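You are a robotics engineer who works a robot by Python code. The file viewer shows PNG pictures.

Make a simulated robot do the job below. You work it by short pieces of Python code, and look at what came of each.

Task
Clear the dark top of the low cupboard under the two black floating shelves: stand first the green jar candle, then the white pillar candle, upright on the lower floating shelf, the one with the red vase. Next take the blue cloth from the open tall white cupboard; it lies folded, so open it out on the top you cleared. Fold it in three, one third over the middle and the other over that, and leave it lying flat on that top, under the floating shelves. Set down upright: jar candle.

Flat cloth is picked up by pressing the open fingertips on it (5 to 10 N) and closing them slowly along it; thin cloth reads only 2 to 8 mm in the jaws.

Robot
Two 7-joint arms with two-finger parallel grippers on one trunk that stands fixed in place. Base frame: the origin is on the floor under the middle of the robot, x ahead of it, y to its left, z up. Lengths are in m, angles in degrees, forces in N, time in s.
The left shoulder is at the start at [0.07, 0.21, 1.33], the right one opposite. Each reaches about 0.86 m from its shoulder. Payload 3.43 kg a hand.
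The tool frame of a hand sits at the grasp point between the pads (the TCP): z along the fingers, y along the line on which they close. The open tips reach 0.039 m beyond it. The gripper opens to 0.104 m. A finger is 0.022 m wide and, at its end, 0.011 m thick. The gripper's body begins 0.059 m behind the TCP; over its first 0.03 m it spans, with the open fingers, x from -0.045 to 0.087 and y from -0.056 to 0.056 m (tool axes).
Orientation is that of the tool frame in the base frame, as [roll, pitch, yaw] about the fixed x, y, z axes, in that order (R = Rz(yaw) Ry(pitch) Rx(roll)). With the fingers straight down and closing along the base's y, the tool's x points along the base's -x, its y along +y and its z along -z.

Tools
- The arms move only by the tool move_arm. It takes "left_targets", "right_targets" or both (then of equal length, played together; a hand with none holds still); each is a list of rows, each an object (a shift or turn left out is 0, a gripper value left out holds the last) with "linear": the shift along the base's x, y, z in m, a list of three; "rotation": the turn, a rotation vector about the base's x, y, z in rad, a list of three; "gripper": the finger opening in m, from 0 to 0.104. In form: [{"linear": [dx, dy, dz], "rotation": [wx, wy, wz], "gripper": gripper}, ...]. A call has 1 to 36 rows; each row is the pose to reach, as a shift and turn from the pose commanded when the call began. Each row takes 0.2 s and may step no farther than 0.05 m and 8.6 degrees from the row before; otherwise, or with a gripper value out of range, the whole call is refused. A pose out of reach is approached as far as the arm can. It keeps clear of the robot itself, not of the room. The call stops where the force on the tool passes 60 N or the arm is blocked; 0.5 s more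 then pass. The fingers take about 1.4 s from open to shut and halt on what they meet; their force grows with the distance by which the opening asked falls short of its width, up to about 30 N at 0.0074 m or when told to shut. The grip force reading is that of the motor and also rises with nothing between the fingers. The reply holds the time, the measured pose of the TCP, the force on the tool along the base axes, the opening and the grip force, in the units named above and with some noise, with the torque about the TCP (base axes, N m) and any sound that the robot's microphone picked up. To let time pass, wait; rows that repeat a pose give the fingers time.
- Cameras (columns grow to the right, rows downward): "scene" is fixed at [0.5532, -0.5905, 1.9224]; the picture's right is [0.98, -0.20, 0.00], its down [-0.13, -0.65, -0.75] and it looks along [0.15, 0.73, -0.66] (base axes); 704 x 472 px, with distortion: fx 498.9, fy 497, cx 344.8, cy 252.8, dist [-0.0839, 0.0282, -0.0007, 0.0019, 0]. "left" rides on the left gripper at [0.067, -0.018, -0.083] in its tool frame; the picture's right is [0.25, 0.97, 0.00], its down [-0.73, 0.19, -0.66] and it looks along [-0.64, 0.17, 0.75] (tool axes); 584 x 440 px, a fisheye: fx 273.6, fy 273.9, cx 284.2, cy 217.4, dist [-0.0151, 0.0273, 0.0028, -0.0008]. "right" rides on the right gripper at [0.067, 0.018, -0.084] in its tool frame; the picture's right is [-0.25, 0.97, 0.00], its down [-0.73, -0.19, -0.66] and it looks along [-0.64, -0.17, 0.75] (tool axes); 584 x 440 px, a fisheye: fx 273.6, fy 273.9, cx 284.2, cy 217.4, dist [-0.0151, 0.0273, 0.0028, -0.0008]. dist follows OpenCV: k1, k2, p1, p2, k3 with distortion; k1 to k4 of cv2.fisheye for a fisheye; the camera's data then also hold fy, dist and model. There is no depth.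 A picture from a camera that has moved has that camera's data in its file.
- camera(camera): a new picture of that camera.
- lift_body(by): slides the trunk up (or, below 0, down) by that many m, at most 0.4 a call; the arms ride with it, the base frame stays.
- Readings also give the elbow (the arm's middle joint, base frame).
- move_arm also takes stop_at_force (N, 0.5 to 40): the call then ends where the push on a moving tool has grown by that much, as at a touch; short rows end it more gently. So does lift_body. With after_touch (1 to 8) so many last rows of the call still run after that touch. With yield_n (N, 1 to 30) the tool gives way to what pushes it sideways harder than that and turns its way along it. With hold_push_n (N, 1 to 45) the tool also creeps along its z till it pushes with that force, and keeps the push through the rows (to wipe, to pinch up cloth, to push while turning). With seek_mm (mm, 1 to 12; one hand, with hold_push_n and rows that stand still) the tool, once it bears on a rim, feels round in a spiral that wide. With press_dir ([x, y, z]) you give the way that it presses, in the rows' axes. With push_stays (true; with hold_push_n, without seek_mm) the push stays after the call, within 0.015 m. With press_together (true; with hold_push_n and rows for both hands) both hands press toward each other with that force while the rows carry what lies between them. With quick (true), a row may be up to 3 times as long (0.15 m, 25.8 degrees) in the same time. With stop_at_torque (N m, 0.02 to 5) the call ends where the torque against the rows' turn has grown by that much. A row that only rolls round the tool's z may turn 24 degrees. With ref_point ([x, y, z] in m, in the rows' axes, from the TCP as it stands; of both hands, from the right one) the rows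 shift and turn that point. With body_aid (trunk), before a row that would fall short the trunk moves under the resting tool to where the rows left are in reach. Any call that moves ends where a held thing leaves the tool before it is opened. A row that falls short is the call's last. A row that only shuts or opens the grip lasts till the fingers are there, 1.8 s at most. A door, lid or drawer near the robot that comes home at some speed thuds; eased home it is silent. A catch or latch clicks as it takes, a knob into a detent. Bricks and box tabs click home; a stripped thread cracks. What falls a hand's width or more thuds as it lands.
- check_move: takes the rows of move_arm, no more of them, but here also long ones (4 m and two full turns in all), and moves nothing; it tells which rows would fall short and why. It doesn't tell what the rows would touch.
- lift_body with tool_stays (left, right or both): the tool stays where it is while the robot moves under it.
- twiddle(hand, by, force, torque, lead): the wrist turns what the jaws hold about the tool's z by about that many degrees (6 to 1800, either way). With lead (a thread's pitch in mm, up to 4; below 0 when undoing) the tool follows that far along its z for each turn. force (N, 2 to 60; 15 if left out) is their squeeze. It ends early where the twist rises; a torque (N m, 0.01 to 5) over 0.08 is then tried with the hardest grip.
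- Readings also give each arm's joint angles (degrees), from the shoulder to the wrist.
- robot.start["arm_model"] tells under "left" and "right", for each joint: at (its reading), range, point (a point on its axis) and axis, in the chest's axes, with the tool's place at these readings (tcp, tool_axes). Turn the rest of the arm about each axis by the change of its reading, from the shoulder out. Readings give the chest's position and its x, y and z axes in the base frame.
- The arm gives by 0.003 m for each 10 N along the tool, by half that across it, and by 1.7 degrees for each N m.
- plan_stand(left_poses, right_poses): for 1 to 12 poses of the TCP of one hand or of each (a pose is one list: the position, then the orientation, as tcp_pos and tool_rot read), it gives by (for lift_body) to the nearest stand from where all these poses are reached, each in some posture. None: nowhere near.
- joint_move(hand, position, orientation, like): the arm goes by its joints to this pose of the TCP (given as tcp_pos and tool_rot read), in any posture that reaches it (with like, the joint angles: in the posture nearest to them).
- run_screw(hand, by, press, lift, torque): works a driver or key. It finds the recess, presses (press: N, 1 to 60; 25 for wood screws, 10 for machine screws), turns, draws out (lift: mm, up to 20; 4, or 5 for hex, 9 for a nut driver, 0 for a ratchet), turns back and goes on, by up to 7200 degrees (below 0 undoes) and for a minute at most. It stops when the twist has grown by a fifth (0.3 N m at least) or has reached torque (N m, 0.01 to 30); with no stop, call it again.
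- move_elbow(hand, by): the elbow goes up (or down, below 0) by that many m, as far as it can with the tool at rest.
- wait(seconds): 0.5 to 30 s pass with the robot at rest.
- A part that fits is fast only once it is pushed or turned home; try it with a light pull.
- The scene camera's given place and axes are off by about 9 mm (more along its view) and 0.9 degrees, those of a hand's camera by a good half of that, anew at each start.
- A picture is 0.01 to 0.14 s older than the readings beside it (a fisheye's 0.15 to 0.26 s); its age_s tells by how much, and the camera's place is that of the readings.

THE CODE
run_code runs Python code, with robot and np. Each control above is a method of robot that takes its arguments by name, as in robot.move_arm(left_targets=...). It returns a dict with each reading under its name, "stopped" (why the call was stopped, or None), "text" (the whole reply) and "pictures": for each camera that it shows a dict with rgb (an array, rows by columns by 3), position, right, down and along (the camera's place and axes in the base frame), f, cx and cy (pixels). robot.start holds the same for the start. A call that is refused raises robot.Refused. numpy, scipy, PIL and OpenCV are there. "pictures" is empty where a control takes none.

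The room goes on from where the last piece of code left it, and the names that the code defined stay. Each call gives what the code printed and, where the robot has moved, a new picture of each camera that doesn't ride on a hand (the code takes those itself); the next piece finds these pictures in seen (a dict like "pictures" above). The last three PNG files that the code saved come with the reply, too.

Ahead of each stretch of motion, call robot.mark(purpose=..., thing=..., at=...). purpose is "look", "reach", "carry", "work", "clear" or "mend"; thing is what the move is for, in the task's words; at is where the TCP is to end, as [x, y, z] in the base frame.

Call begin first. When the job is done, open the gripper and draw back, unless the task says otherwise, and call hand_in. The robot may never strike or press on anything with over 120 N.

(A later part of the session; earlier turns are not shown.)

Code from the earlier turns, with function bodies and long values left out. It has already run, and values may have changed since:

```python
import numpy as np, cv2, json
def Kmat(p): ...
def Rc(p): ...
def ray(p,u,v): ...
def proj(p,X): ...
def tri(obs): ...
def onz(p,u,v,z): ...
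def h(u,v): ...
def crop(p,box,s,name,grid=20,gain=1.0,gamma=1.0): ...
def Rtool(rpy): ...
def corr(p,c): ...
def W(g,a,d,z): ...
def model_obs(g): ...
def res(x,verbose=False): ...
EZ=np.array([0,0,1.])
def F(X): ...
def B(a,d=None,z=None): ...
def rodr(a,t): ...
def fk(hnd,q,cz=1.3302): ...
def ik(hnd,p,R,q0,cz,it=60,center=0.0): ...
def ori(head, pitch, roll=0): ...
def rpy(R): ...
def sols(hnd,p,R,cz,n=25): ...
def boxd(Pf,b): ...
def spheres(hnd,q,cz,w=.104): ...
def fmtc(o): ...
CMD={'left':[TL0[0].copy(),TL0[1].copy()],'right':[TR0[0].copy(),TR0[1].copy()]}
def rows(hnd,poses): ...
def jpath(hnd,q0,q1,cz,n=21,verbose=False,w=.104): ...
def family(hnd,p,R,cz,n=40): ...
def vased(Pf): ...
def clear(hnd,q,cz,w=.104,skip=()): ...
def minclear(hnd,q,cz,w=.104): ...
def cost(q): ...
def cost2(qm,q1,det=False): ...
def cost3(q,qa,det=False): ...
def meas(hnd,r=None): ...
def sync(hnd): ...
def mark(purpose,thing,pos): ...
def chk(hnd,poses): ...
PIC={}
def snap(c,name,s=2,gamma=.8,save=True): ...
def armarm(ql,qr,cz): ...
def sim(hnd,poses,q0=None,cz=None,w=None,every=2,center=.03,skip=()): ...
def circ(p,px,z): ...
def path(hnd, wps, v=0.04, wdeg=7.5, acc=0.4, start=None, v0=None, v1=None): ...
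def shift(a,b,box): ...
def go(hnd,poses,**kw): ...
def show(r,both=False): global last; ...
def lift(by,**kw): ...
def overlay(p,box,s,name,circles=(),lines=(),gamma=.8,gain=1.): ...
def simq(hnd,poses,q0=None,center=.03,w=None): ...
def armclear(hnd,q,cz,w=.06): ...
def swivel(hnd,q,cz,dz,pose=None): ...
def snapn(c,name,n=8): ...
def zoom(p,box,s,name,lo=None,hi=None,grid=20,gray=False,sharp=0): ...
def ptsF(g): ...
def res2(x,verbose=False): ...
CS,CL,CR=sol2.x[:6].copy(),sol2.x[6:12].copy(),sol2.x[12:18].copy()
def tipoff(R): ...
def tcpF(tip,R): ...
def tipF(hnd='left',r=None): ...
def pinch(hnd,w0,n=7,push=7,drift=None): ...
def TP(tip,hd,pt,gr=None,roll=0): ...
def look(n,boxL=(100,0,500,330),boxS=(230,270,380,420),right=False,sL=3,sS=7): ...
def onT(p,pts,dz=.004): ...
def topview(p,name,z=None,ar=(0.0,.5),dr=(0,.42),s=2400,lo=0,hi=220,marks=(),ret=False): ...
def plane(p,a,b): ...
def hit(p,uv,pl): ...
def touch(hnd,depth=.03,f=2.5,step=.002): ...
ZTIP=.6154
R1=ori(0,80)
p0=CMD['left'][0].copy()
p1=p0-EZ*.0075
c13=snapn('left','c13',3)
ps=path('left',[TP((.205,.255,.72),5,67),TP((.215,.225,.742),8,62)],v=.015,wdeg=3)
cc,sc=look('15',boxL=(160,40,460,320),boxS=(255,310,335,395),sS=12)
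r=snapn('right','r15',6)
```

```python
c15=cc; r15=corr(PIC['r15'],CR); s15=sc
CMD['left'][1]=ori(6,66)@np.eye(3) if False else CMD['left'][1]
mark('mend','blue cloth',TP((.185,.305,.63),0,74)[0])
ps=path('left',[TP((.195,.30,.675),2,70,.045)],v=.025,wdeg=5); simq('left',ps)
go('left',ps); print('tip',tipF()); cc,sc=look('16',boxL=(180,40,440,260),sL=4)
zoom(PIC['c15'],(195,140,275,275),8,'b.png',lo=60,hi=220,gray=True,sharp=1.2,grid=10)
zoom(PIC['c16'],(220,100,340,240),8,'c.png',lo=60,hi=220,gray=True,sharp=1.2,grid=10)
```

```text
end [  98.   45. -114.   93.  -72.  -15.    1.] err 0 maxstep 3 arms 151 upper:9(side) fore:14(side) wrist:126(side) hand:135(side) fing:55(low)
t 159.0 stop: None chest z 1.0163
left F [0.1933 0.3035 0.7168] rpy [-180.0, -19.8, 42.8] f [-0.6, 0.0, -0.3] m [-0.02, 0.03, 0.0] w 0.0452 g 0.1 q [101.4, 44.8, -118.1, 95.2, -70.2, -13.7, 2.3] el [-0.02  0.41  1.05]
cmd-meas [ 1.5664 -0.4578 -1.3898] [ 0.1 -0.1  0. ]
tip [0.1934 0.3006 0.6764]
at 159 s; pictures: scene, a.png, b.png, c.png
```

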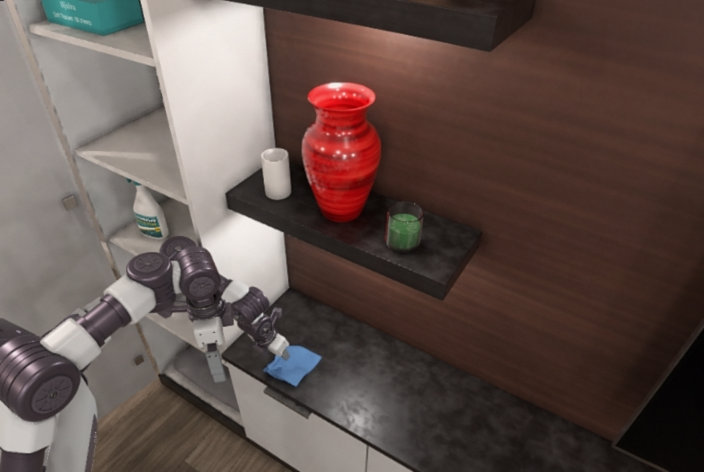

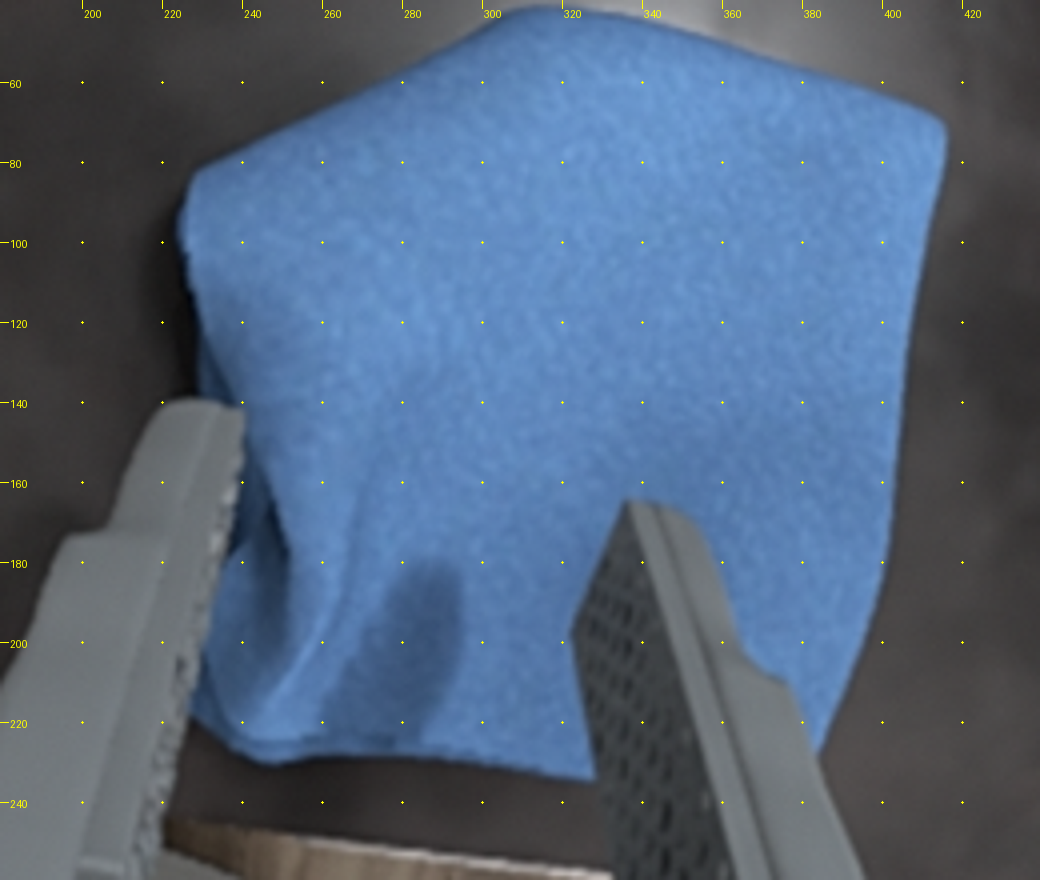

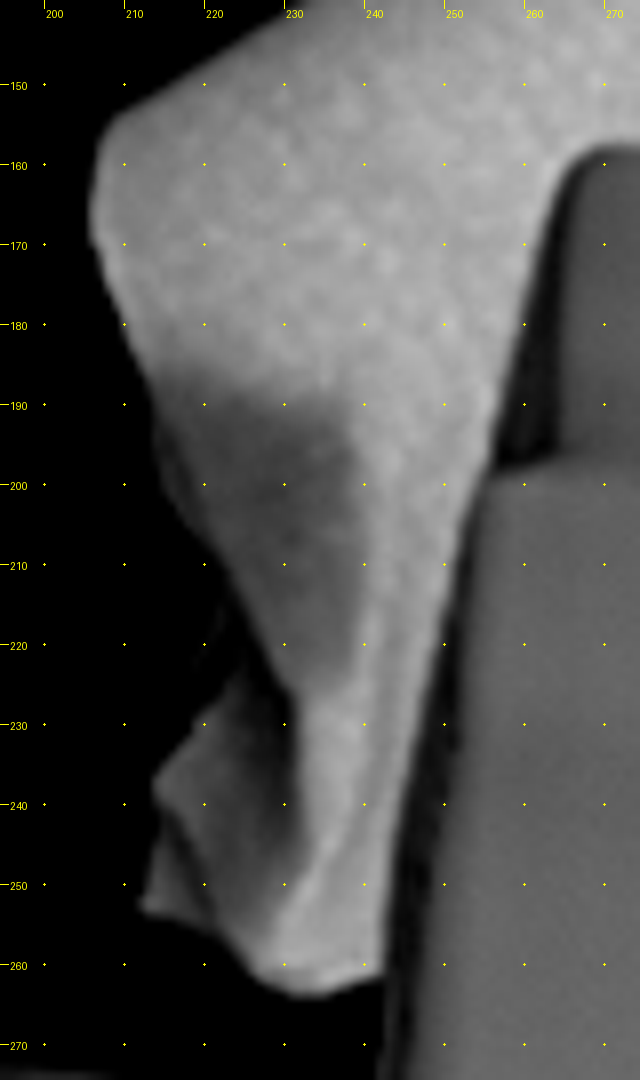

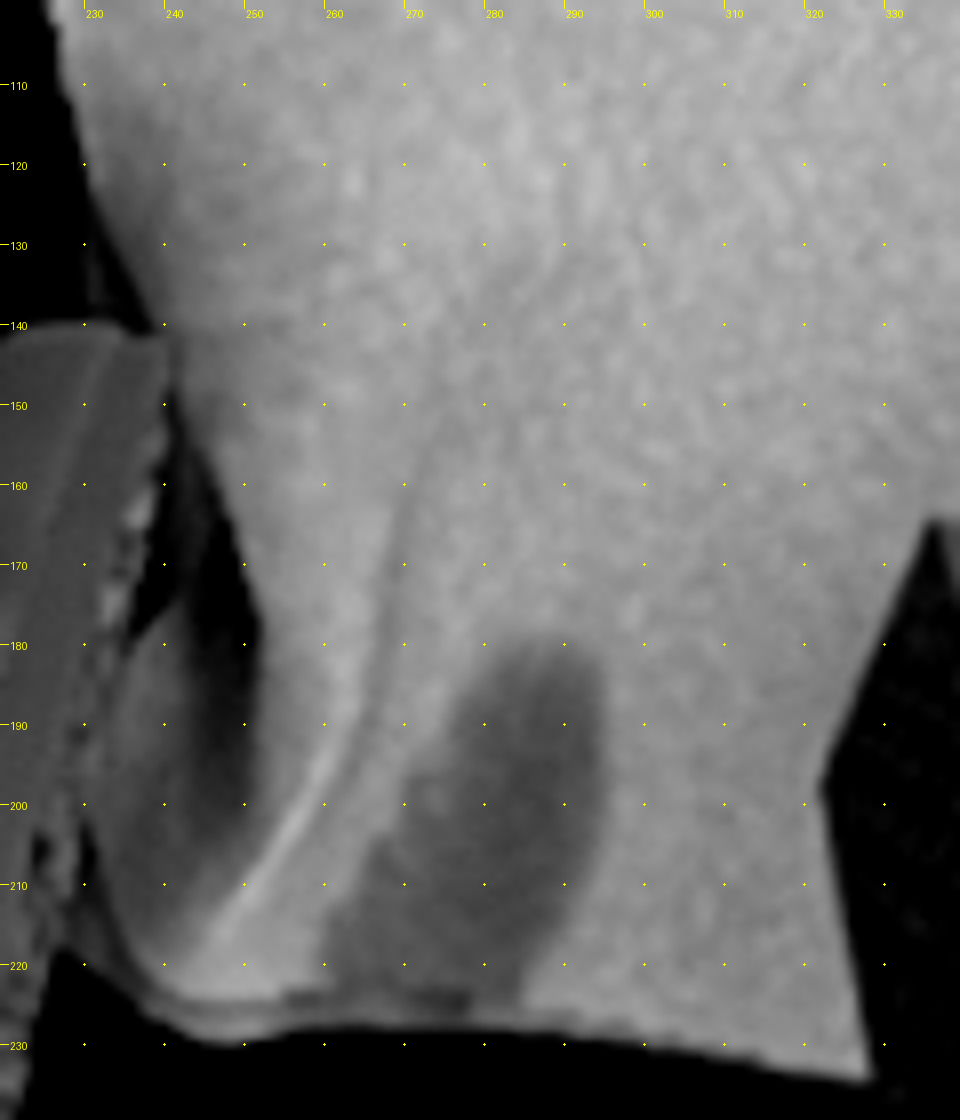

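```python
c16=cc
for nm,ob in [('L1 corner',[(c15,213.5,237.5),(r15,429.7,70.3)]),('low corner',[(c15,211.8,253),(r15,422.5,63.7),(s15,262.5,370.3)]),('arch',[(c15,231.5,227),(c16,252,176)]),('L1 crest front',[(c15,228,258),(c16,242,223),(r15,424.5,72.8)]),('crest mid',[(c15,238.5,238),(c16,261,194)]),('L2 crest front',[(c15,233,264),(c16,248,230),(r15,419,71.5)]),('centre',[(c15,361,122),(c16,416,70),(r15,428.7,138),(s15,321.7,356.5)]),('FR',[(r15,392.5,107.7),(s15,295.7,386.7)])]:
    X,e=tri(ob); print(nm,F(X),e)
def curve3(p,pts,q,qpts):
    # points of p's polyline -> 3D by meeting q's polyline
    Q=np.concatenate([np.linspace(qpts[i],qpts[i+1],30) for i in range(len(qpts)-1)]); out=[]
    for uv in pts:
        o,d=ray(p,*uv); ts=np.linspace(.08,.35,540); X=o+ts[:,None]*d; U=proj(q,X); dist=np.linalg.norm(U[:,None]-Q[None],axis=2).min(1); i=dist.argmin(); out.append((*F(X[i]),dist[i]))
    return np.array(out)
print('crest',curve3(c16,[(246,217),(256,202),(263,188),(267,165)],r15,[(424.5,72.5),(427,78),(430,83),(436,88.5),(440,93)]))
print('L1 edge',curve3(c15,[(217,232),(222,226),(226,218),(220,205),(214,190)],r15,[(429.7,70.3),(431,76),(433,81),(436,84.5),(440,85),(446,85)]))
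```

```text
L1 corner [0.1607 0.3222 0.6403] [array([-1.1, -0. ]), array([-0.2,  0.3])]
low corner [0.1594 0.3422 0.6306] [array([ 0. , -0.4]), array([-0.5,  0. ]), array([-0.2, -0.4])]
arch [0.1781 0.3072 0.6489] [array([-0., -0.]), array([-0.,  0.])]
L1 crest front [0.1761 0.336  0.655 ] [array([-1.2,  1.7]), array([-0.4, -2.4]), array([-0.4,  0.5])]
crest mid [0.1854 0.3183 0.6465] [array([0.6, 0.5]), array([-0.8, -0.8])]
L2 crest front [0.181  0.3445 0.6478] [array([-0.6,  0.8]), array([-0.4, -1.2]), array([-0.2,  0.3])]
centre [0.2839 0.2011 0.6323] [array([-0. , -0.6]), array([ 3.7, -3.7]), array([-0.6, -0.6]), array([-0.8,  0.4])]
FR [0.2846 0.3341 0.6345] [array([-0.5, -0.4]), array([ 0.2, -0.5])]
crest [[0.1784 0.3309 0.6606 0.0346]
 [0.1828 0.3194 0.6629 0.0547]
 [0.1849 0.3077 0.6716 0.0484]
 [0.1848 0.2946 0.6707 0.032 ]]
L1 edge [[0.1649 0.3157 0.642  0.0224]
 [0.172  0.2978 0.6744 0.0559]
 [0.1738 0.2953 0.6617 0.0683]
 [0.1637 0.2976 0.6165 0.0227]
 [0.1613 0.2755 0.6512 0.0284]]
at 159 s; pictures: none, as the robot has not moved
```

```python
CMD['left'][0]=meas('left')[0]; R1=ori(0,74)
mark('mend','blue cloth',TP((.181,.313,.636),0,74)[0])
ps=path('left',[TP((.181,.312,.662),0,73),TP((.181,.313,.636),0,74)],v=.015,wdeg=4); simq('left',ps); p1=ps[-1][0]
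ps+=[(p1,R1,w) for w in(.035,.026,.017,.008,0.0,0.0)]
go('left',ps); print('tip',tipF()); c17=snapn('left','c17',3); zoom(c17,(180,60,440,280),4,'c.png',lo=0,hi=220,sharp=.6)
```

```text
end [  93.   46. -113.   92.  -70.  -14.    0.] err 0 maxstep 2 arms 154 upper:7(side) fore:10(side) wrist:114(side) hand:104(low) fing:15(low)
t 167.6 stop: None chest z 1.0163
left F [0.1821 0.3135 0.6745] rpy [179.9, -15.9, 45.0] f [-0.1, 0.6, -0.1] m [0.04, -0.03, 0.02] w 0.0024 g 17.2 q [96.4, 45.8, -117.8, 93.2, -67.0, -12.9, 1.9] el [-0.02  0.41  1.03]
['left_mean force: [0.14, -0.07, -0.01]', 'right_mean force: [0.06, 0.05, -0.08]']
cmd-meas [-1.1153 -0.2854  2.0212] [ 0.1 -0.  -0.1]
tip [0.1822 0.3134 0.634 ]
at 168 s; pictures: scene, c.png
```

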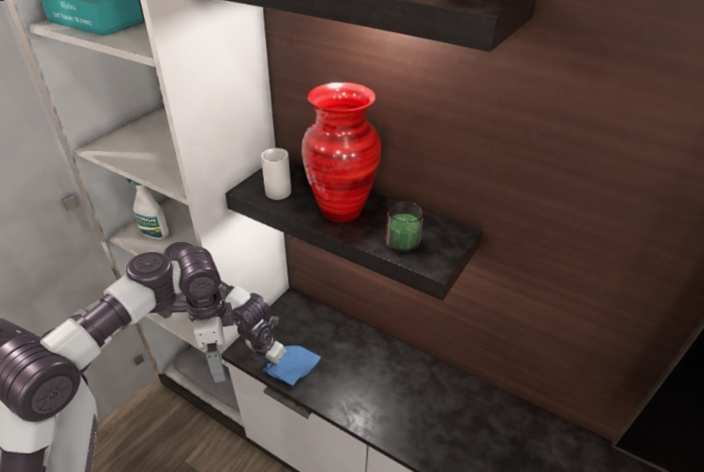

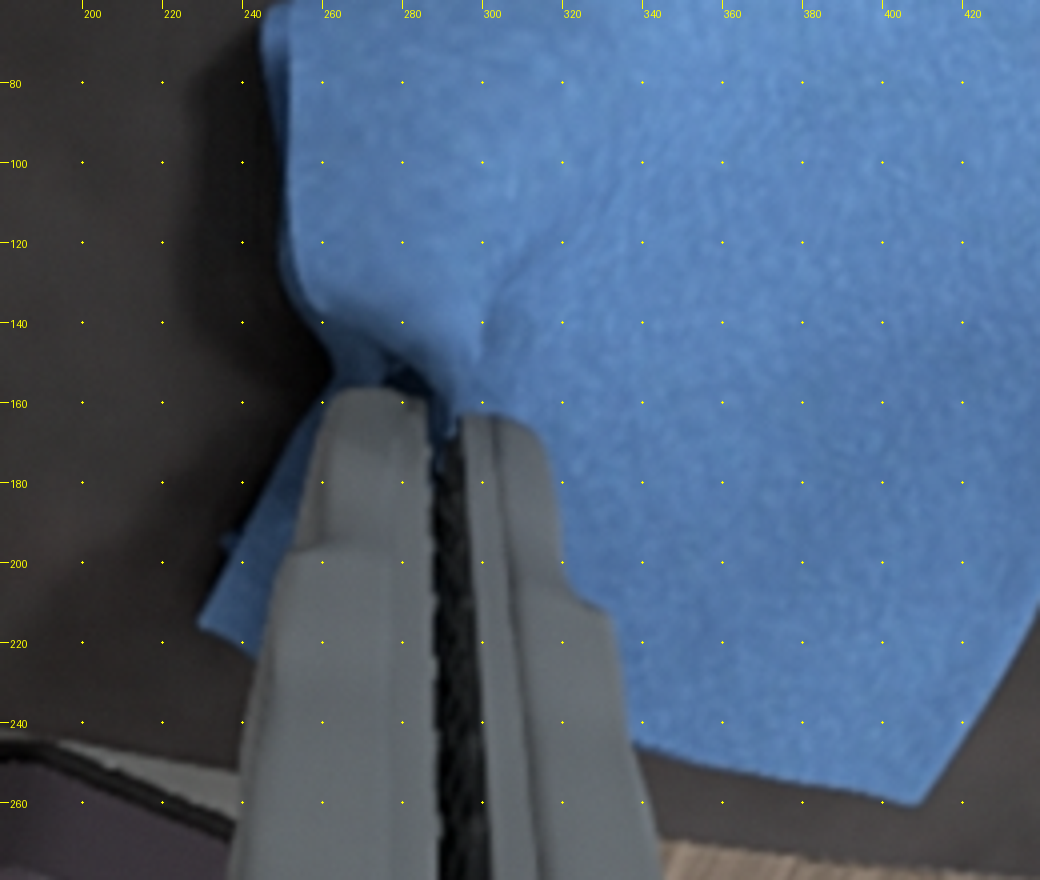

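```python
CMD['left'][0]=meas('left')[0]
mark('work','blue cloth',TP((.39,.31,ZTIP+.015),5,65)[0])
ps=path('left',[TP((.19,.313,.662),0,73),TP((.222,.31,.705),0,70)],v=.012,wdeg=3); simq('left',ps)
go('left',ps); print('tip',tipF()); cc,sc=look('18',boxL=(140,20,460,300),boxS=(255,320,335,395),sS=13)
r=snapn('right','r18',6); zoom(r,(380,55,480,160),9,'c.png',lo=0,hi=220,sharp=1,grid=10)
```

```text
end [ 101.   41. -112.   92.  -77.  -12.    5.] err 0 maxstep 2 arms 117 upper:8(side) fore:11(side) wrist:116(side) hand:106(low) fing:18(low)
t 170.0 stop: None chest z 1.0168
left F [0.2242 0.3128 0.7459] rpy [179.8, -20.2, 44.9] f [-0.3, -0.8, -0.2] m [0.02, -0.07, 0.02] w 0.0024 g 16.7 q [103.7, 40.2, -116.0, 93.6, -74.6, -11.0, 7.4] el [0.01 0.41 1.07]
cmd-meas [-2.1865  0.1597 -0.4898] [-0.   0.3 -0. ]
tip [0.2243 0.3097 0.7055]
at 170 s; pictures: scene, a.png, b.png, c.png
```

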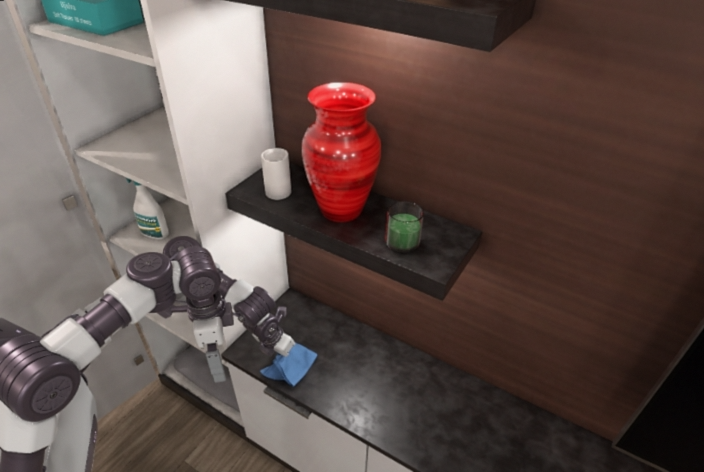

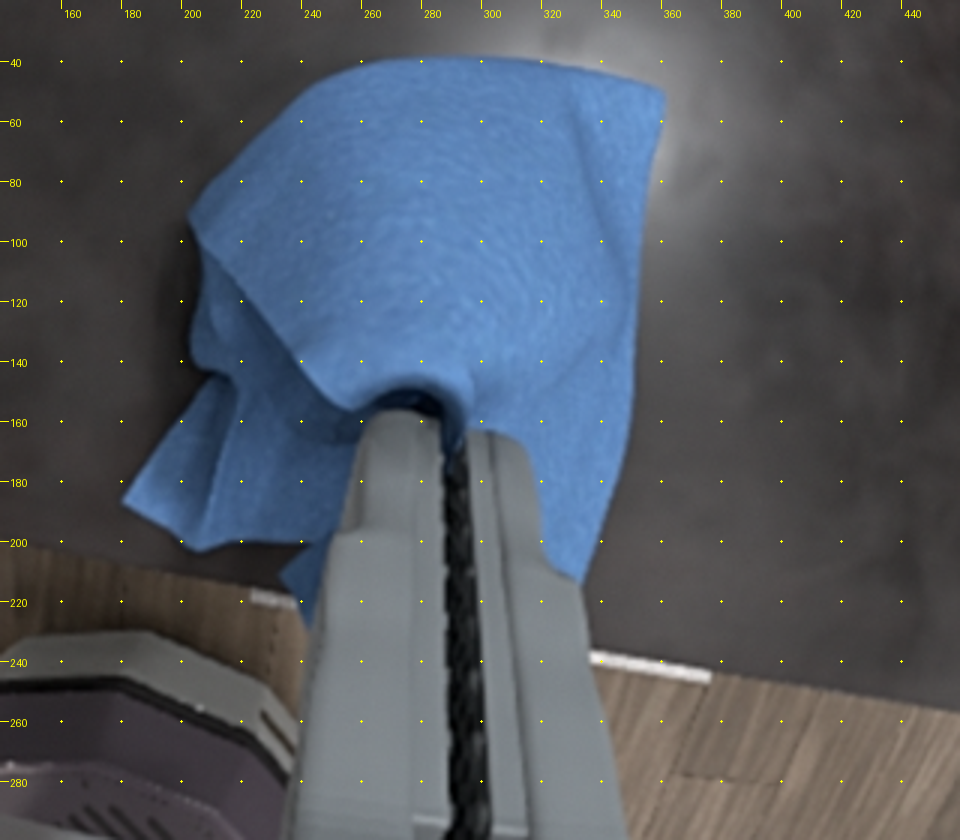

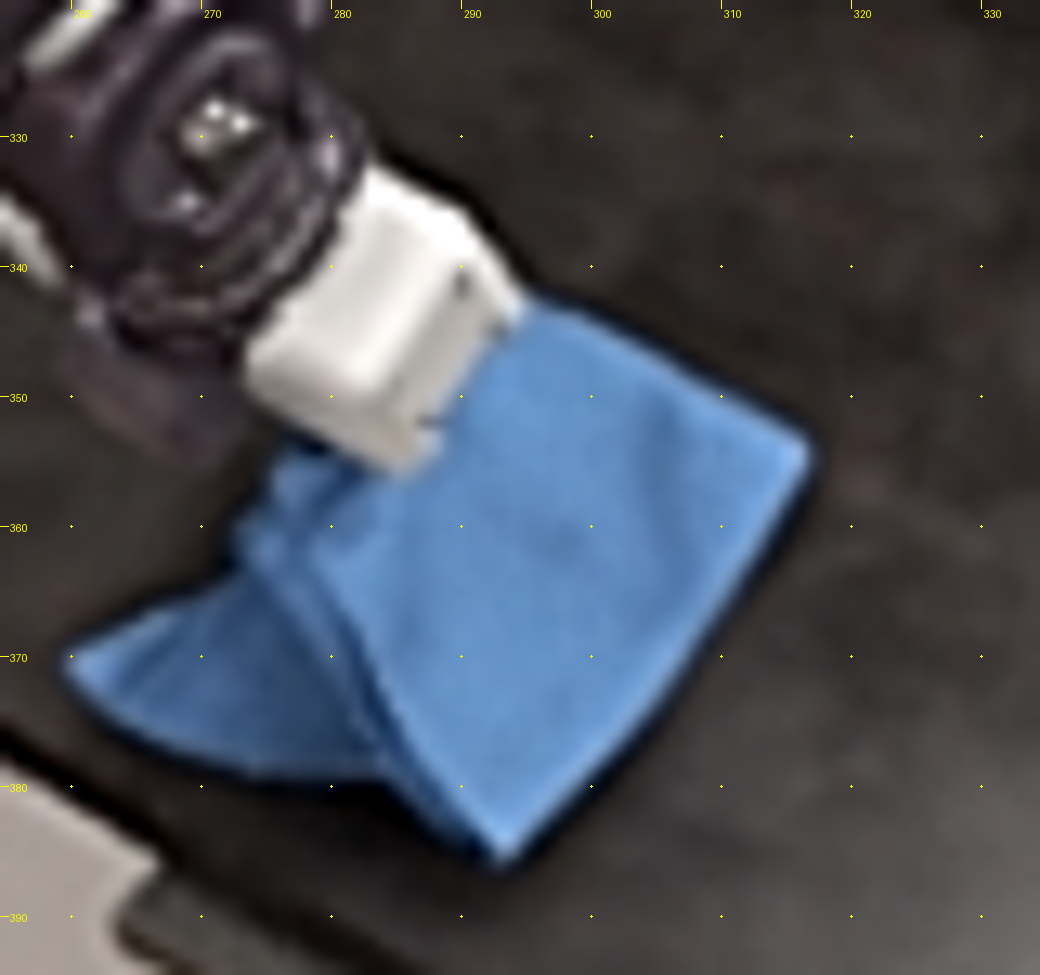

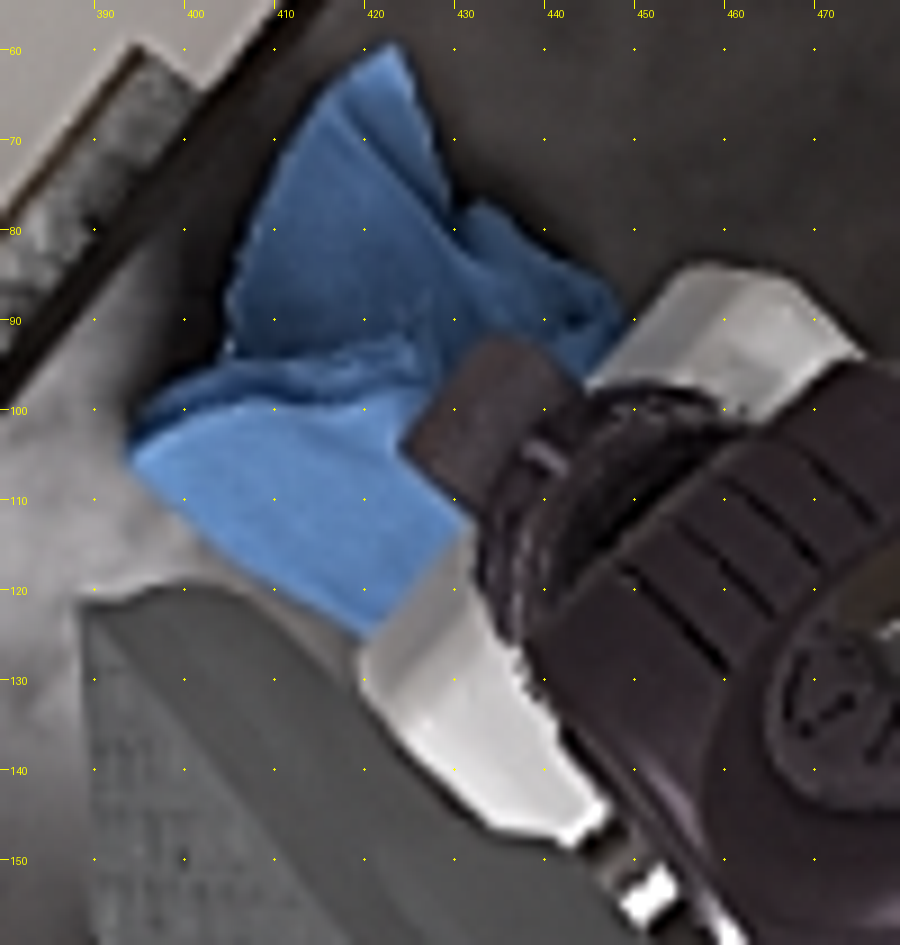

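```python
r=snapn('right','r18',16); zoom(r,(385,80,435,125),20,'a.png',lo=0,hi=200,sharp=1.2,grid=5)
s=snapn('scene','sc18',16); zoom(s,(268,355,308,393),25,'b.png',lo=0,hi=220,sharp=1.5,grid=5)
c=snapn('left','c18',10); zoom(c,(170,70,300,235),7,'c.png',lo=0,hi=220,sharp=1.2,grid=10)
r18=corr(r,CR); s18=corr(s,CS); c18=corr(c,CL)
for nm,ob in [('FR',[(r18,393.3,105.7),(s18,293.3,386.3)]),('low corner',[(r18,423,59),(s18,259,370.5),(c18,180,186.5)]),('centre',[(s18,317.3,354.3),(c18,361,50)])]:
    X,e=tri(ob); print(nm,F(X),e)
print('low front edge',curve3(c18,[(206,203),(225,200),(245,200)],s18,[(259,370.5),(264,375),(270,378),(277,379.5),(285,379.3)]))
```

```text
FR [0.2796 0.3386 0.6389] [array([-0.7, -0.6]), array([ 0.3, -0.6])]
low corner [0.15   0.3477 0.6286] [array([-0.6, -0.1]), array([-0. , -0.4]), array([-0.1, -0.4])]
centre [0.2696 0.2024 0.6354] [array([-0.3,  0.3]), array([ 0.9, -1.2])]
low front edge [[0.1755 0.3559 0.635  0.1005]
 [0.1905 0.3522 0.6291 0.0312]
 [0.2072 0.3487 0.6298 0.1173]]
at 170 s; pictures: a.png, b.png, c.png
```

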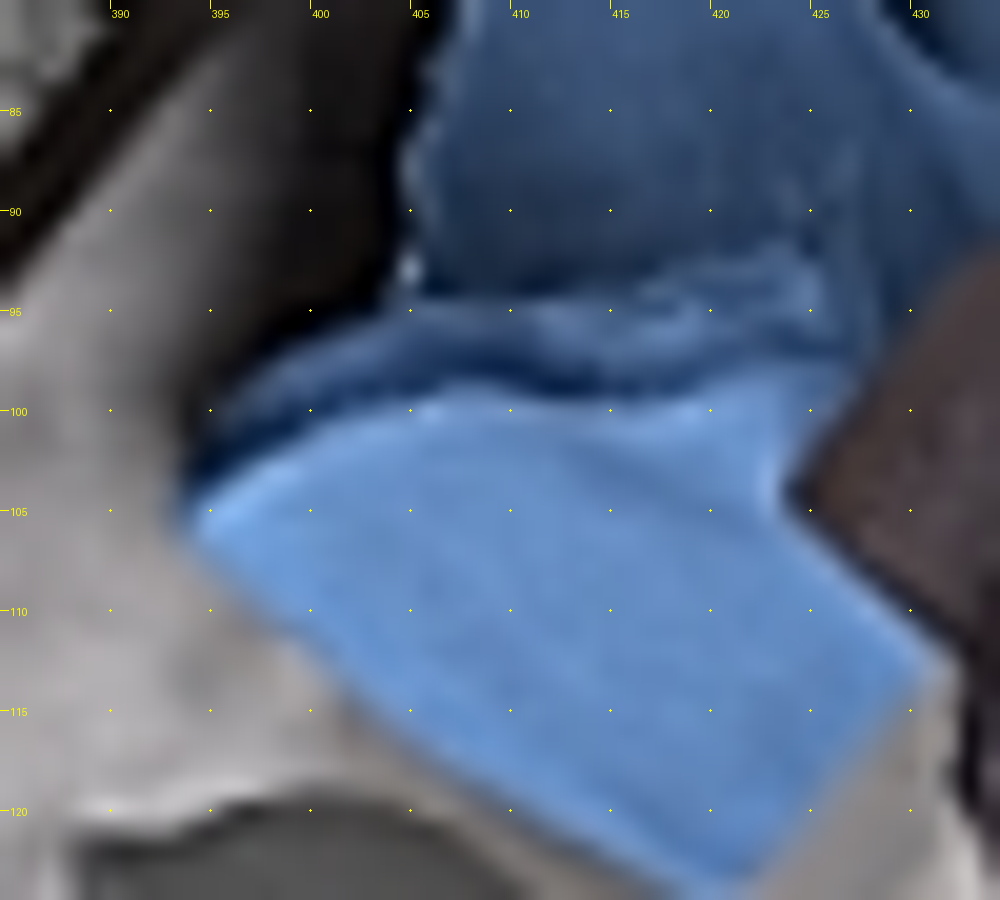

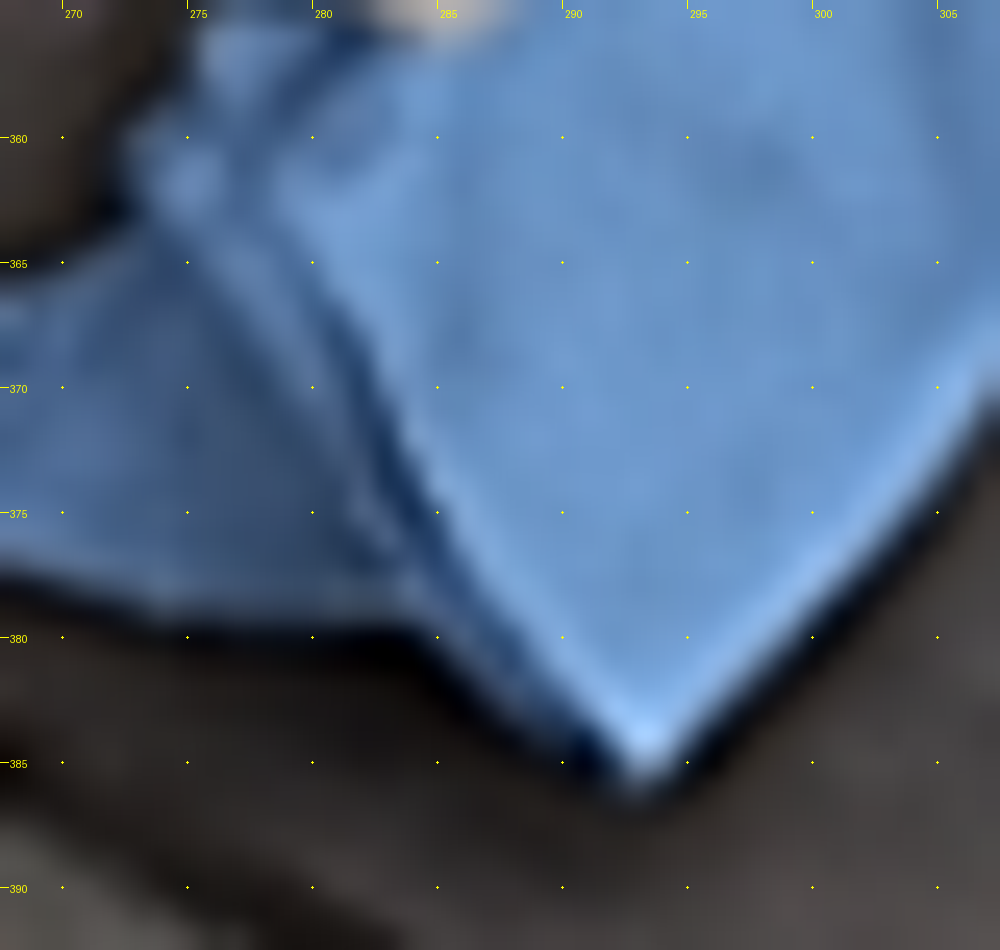

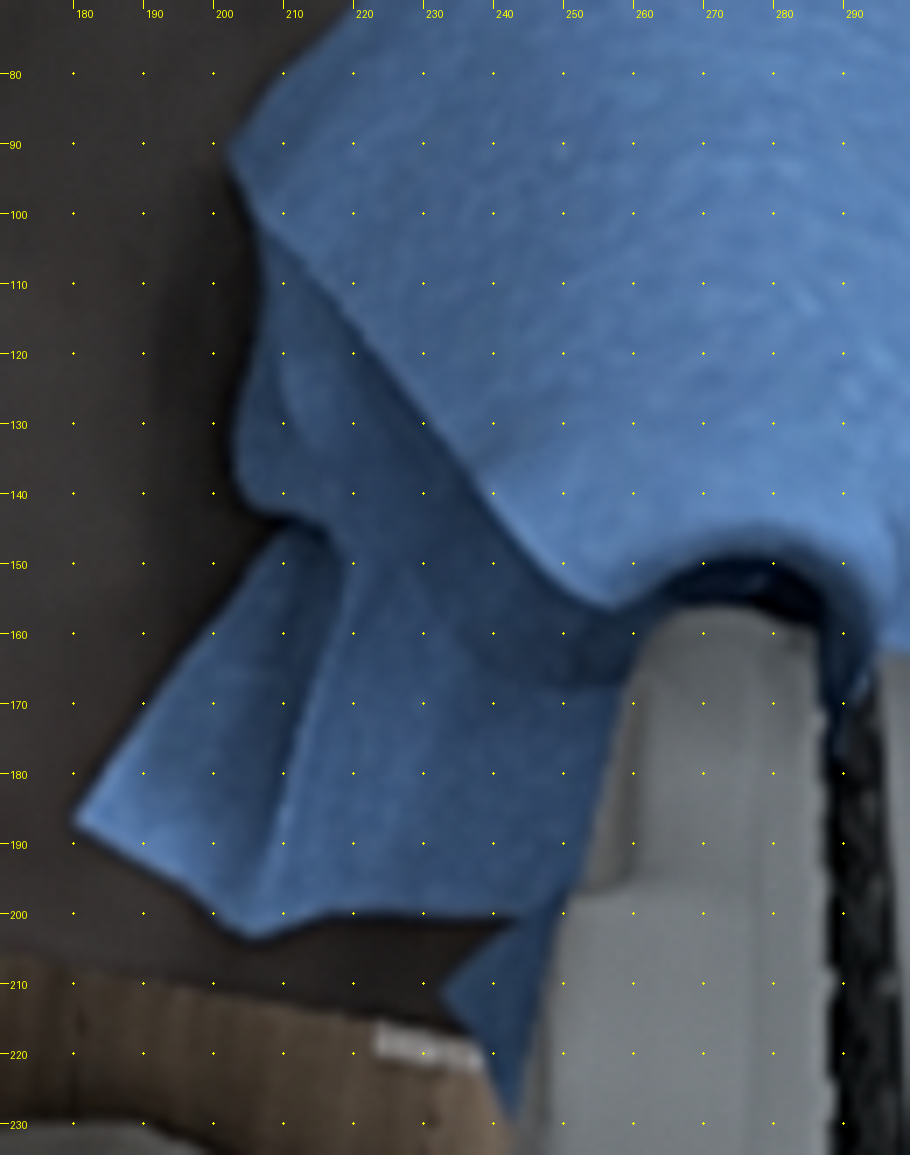

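```python
CMD['left'][0]=meas('left')[0]
ps=path('left',[TP((.236,.285,.738),2,66)],v=.012,wdeg=3); simq('left',ps)
go('left',ps); print('tip',tipF()); cc,sc=look('19',boxL=(140,20,460,300),boxS=(255,315,335,395),sS=13)
r=snapn('right','r19',8); zoom(r,(380,55,480,160),9,'c.png',lo=0,hi=220,sharp=1,grid=10)
```

```text
end [ 105.   39. -114.   89.  -76.  -12.    2.] err 0 maxstep 2 arms 105 upper:13(side) fore:24(side) wrist:159(side) hand:166(side) fing:88(low)
t 171.4 stop: None chest z 1.0161
left F [0.2349 0.2893 0.7798] rpy [179.6, -23.9, 42.9] f [-0.4, -0.3, 0.0] m [0.02, -0.01, -0.01] w 0.0024 g 17.4 q [107.7, 38.6, -117.6, 90.8, -74.7, -10.6, 3.7] el [0.01 0.41 1.09]
cmd-meas [ 0.9318  1.4752 -1.6976] [0.3 0.2 0.1]
tip [0.2353 0.2836 0.7397]
at 172 s; pictures: scene, a.png, b.png, c.png
```

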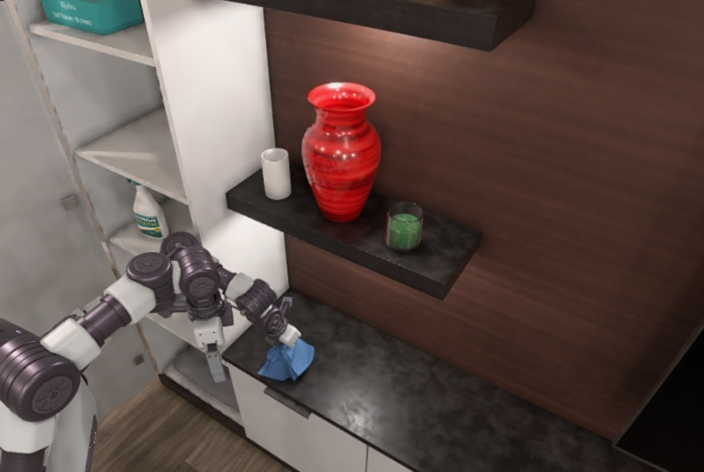

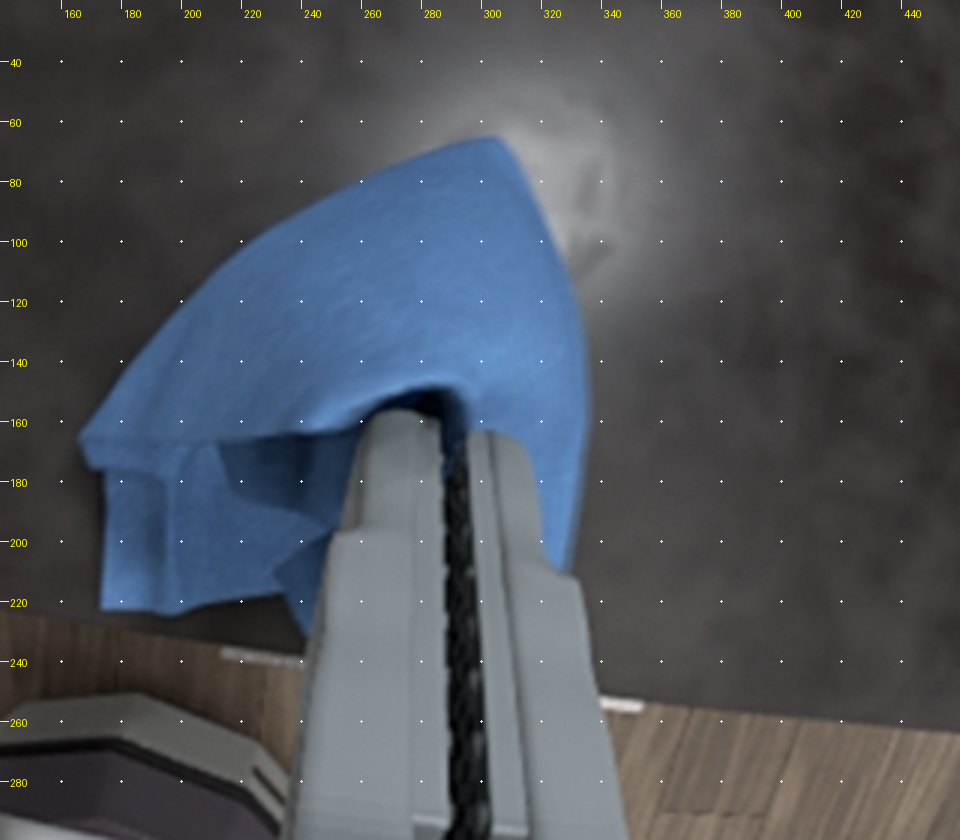

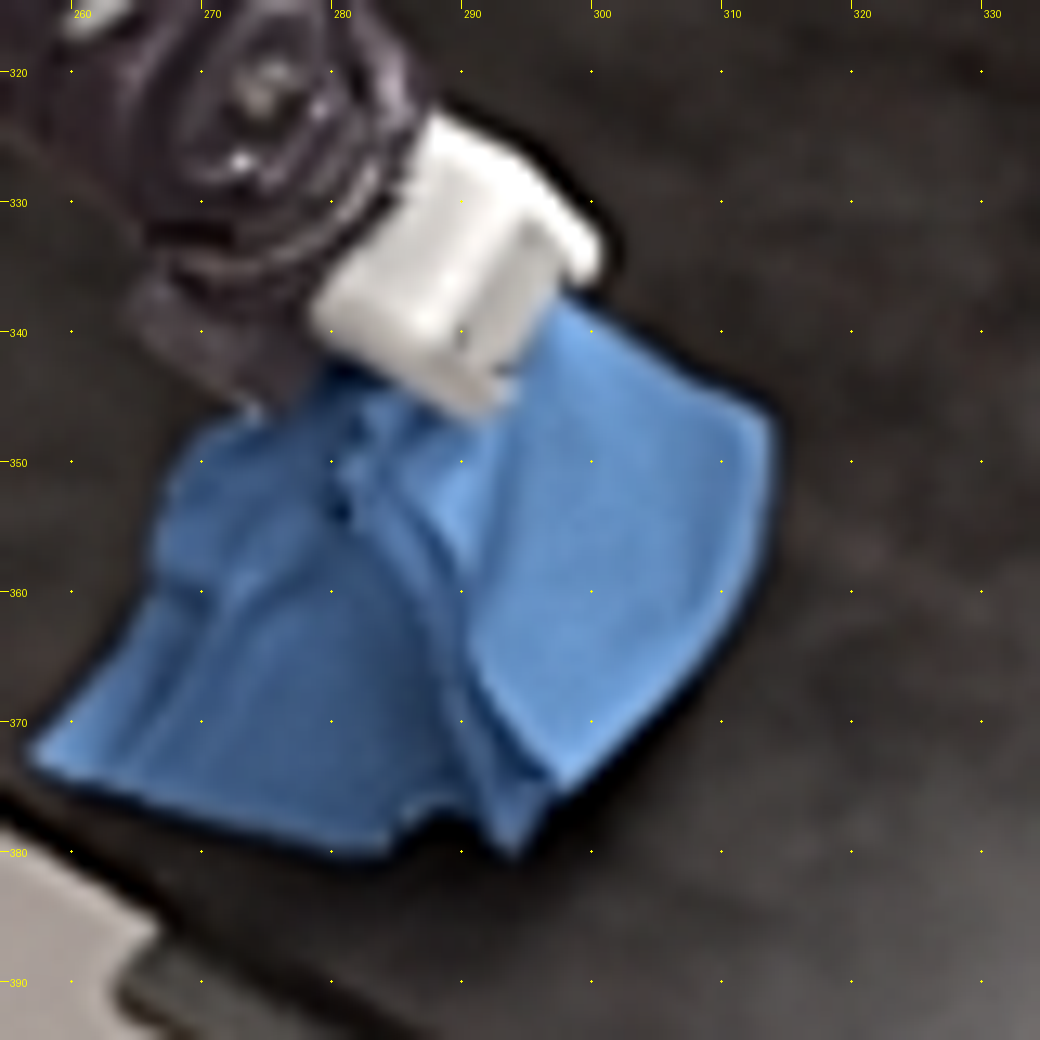

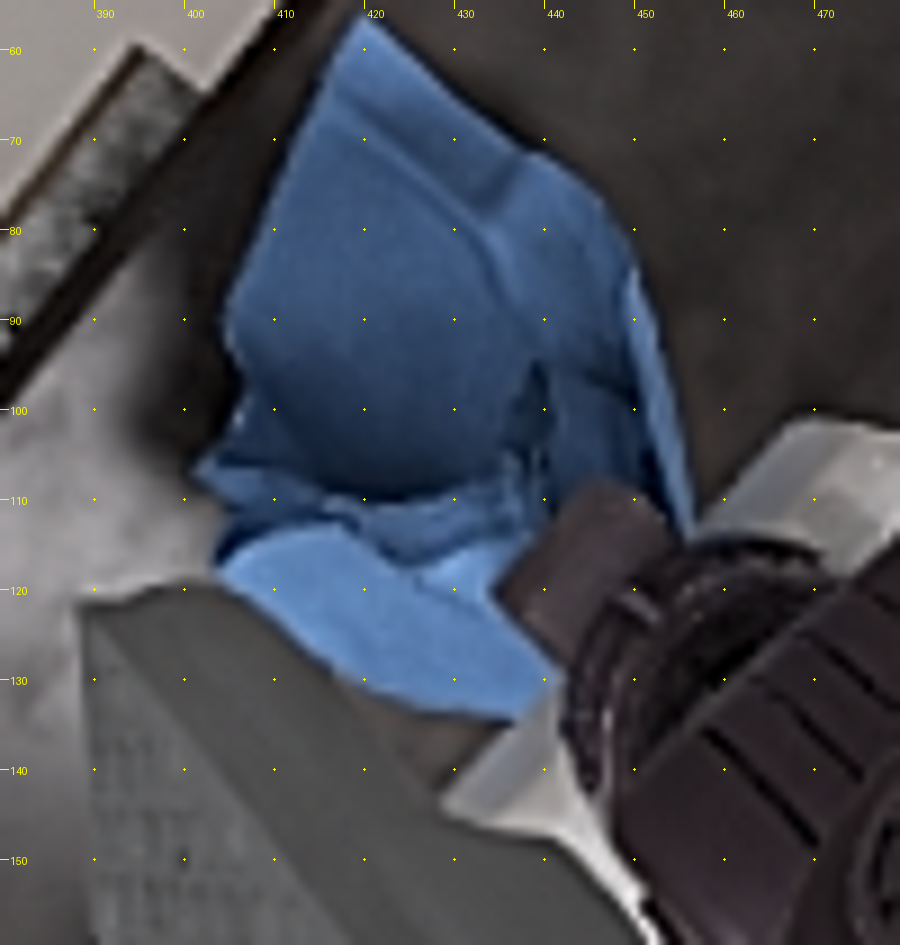

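```python
r=snapn('right','r19',16); zoom(r,(395,50,465,140),12,'a.png',lo=0,hi=190,sharp=1.5,grid=5)
s=snapn('scene','sc19',16); zoom(s,(262,335,318,388),20,'b.png',lo=0,hi=200,sharp=1.5,grid=5)
c=snapn('left','c19',10); zoom(c,(155,130,300,245),8,'c.png',lo=0,hi=200,sharp=1.5,grid=10)
r19=corr(r,CR); s19=corr(s,CS); c19=corr(c,CL)
for nm,ob in [('L1 tip',[(r19,403,118),(s19,298,375.5)]),('L2 tip',[(r19,400.7,106.7),(s19,294,381)]),('low kink',[(r19,404,90),(s19,283,381)]),('low corner',[(r19,419.5,56),(s19,256.3,372.5),(c19,173,222.5)]),('centre',[(s19,314,346.5),(c19,305,65)]),('far left',[(c19,166,165),(r19,449.5,84)]),('dark tip',[(r19,439,95),(s19,281,355)]),('dark tip2',[(r19,439,95),(c19,231,210)])]:
    X,e=tri(ob); print(nm,F(X),e)
```

```text
L1 tip [0.2859 0.3203 0.6771] [array([-0.5, -0.4]), array([ 0.2, -0.5])]
L2 tip [0.2704 0.3231 0.6402] [array([-0.7, -0.5]), array([ 0.3, -0.6])]
low kink [0.2345 0.3339 0.6233] [array([-0.4, -0.4]), array([ 0.2, -0.4])]
low corner [0.1506 0.3602 0.6326] [array([-0.3, -0.2]), array([ 0.1, -0.2]), array([ 0.1, -0.1])]
centre [0.2485 0.1926 0.649 ] [array([-0.8,  0.5]), array([ 2.2, -2.5])]
far left [0.1582 0.2945 0.6946] [array([1.2, 0.3]), array([ 0.3, -0.2])]
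dark tip [0.1905 0.2818 0.6665] [array([-0.8, -0.5]), array([ 0.2, -0.6])]
dark tip2 [0.2031 0.3131 0.7199] [array([-1.9,  2.5]), array([-10.5,  -0.5])]
at 172 s; pictures: a.png, b.png, c.png
```

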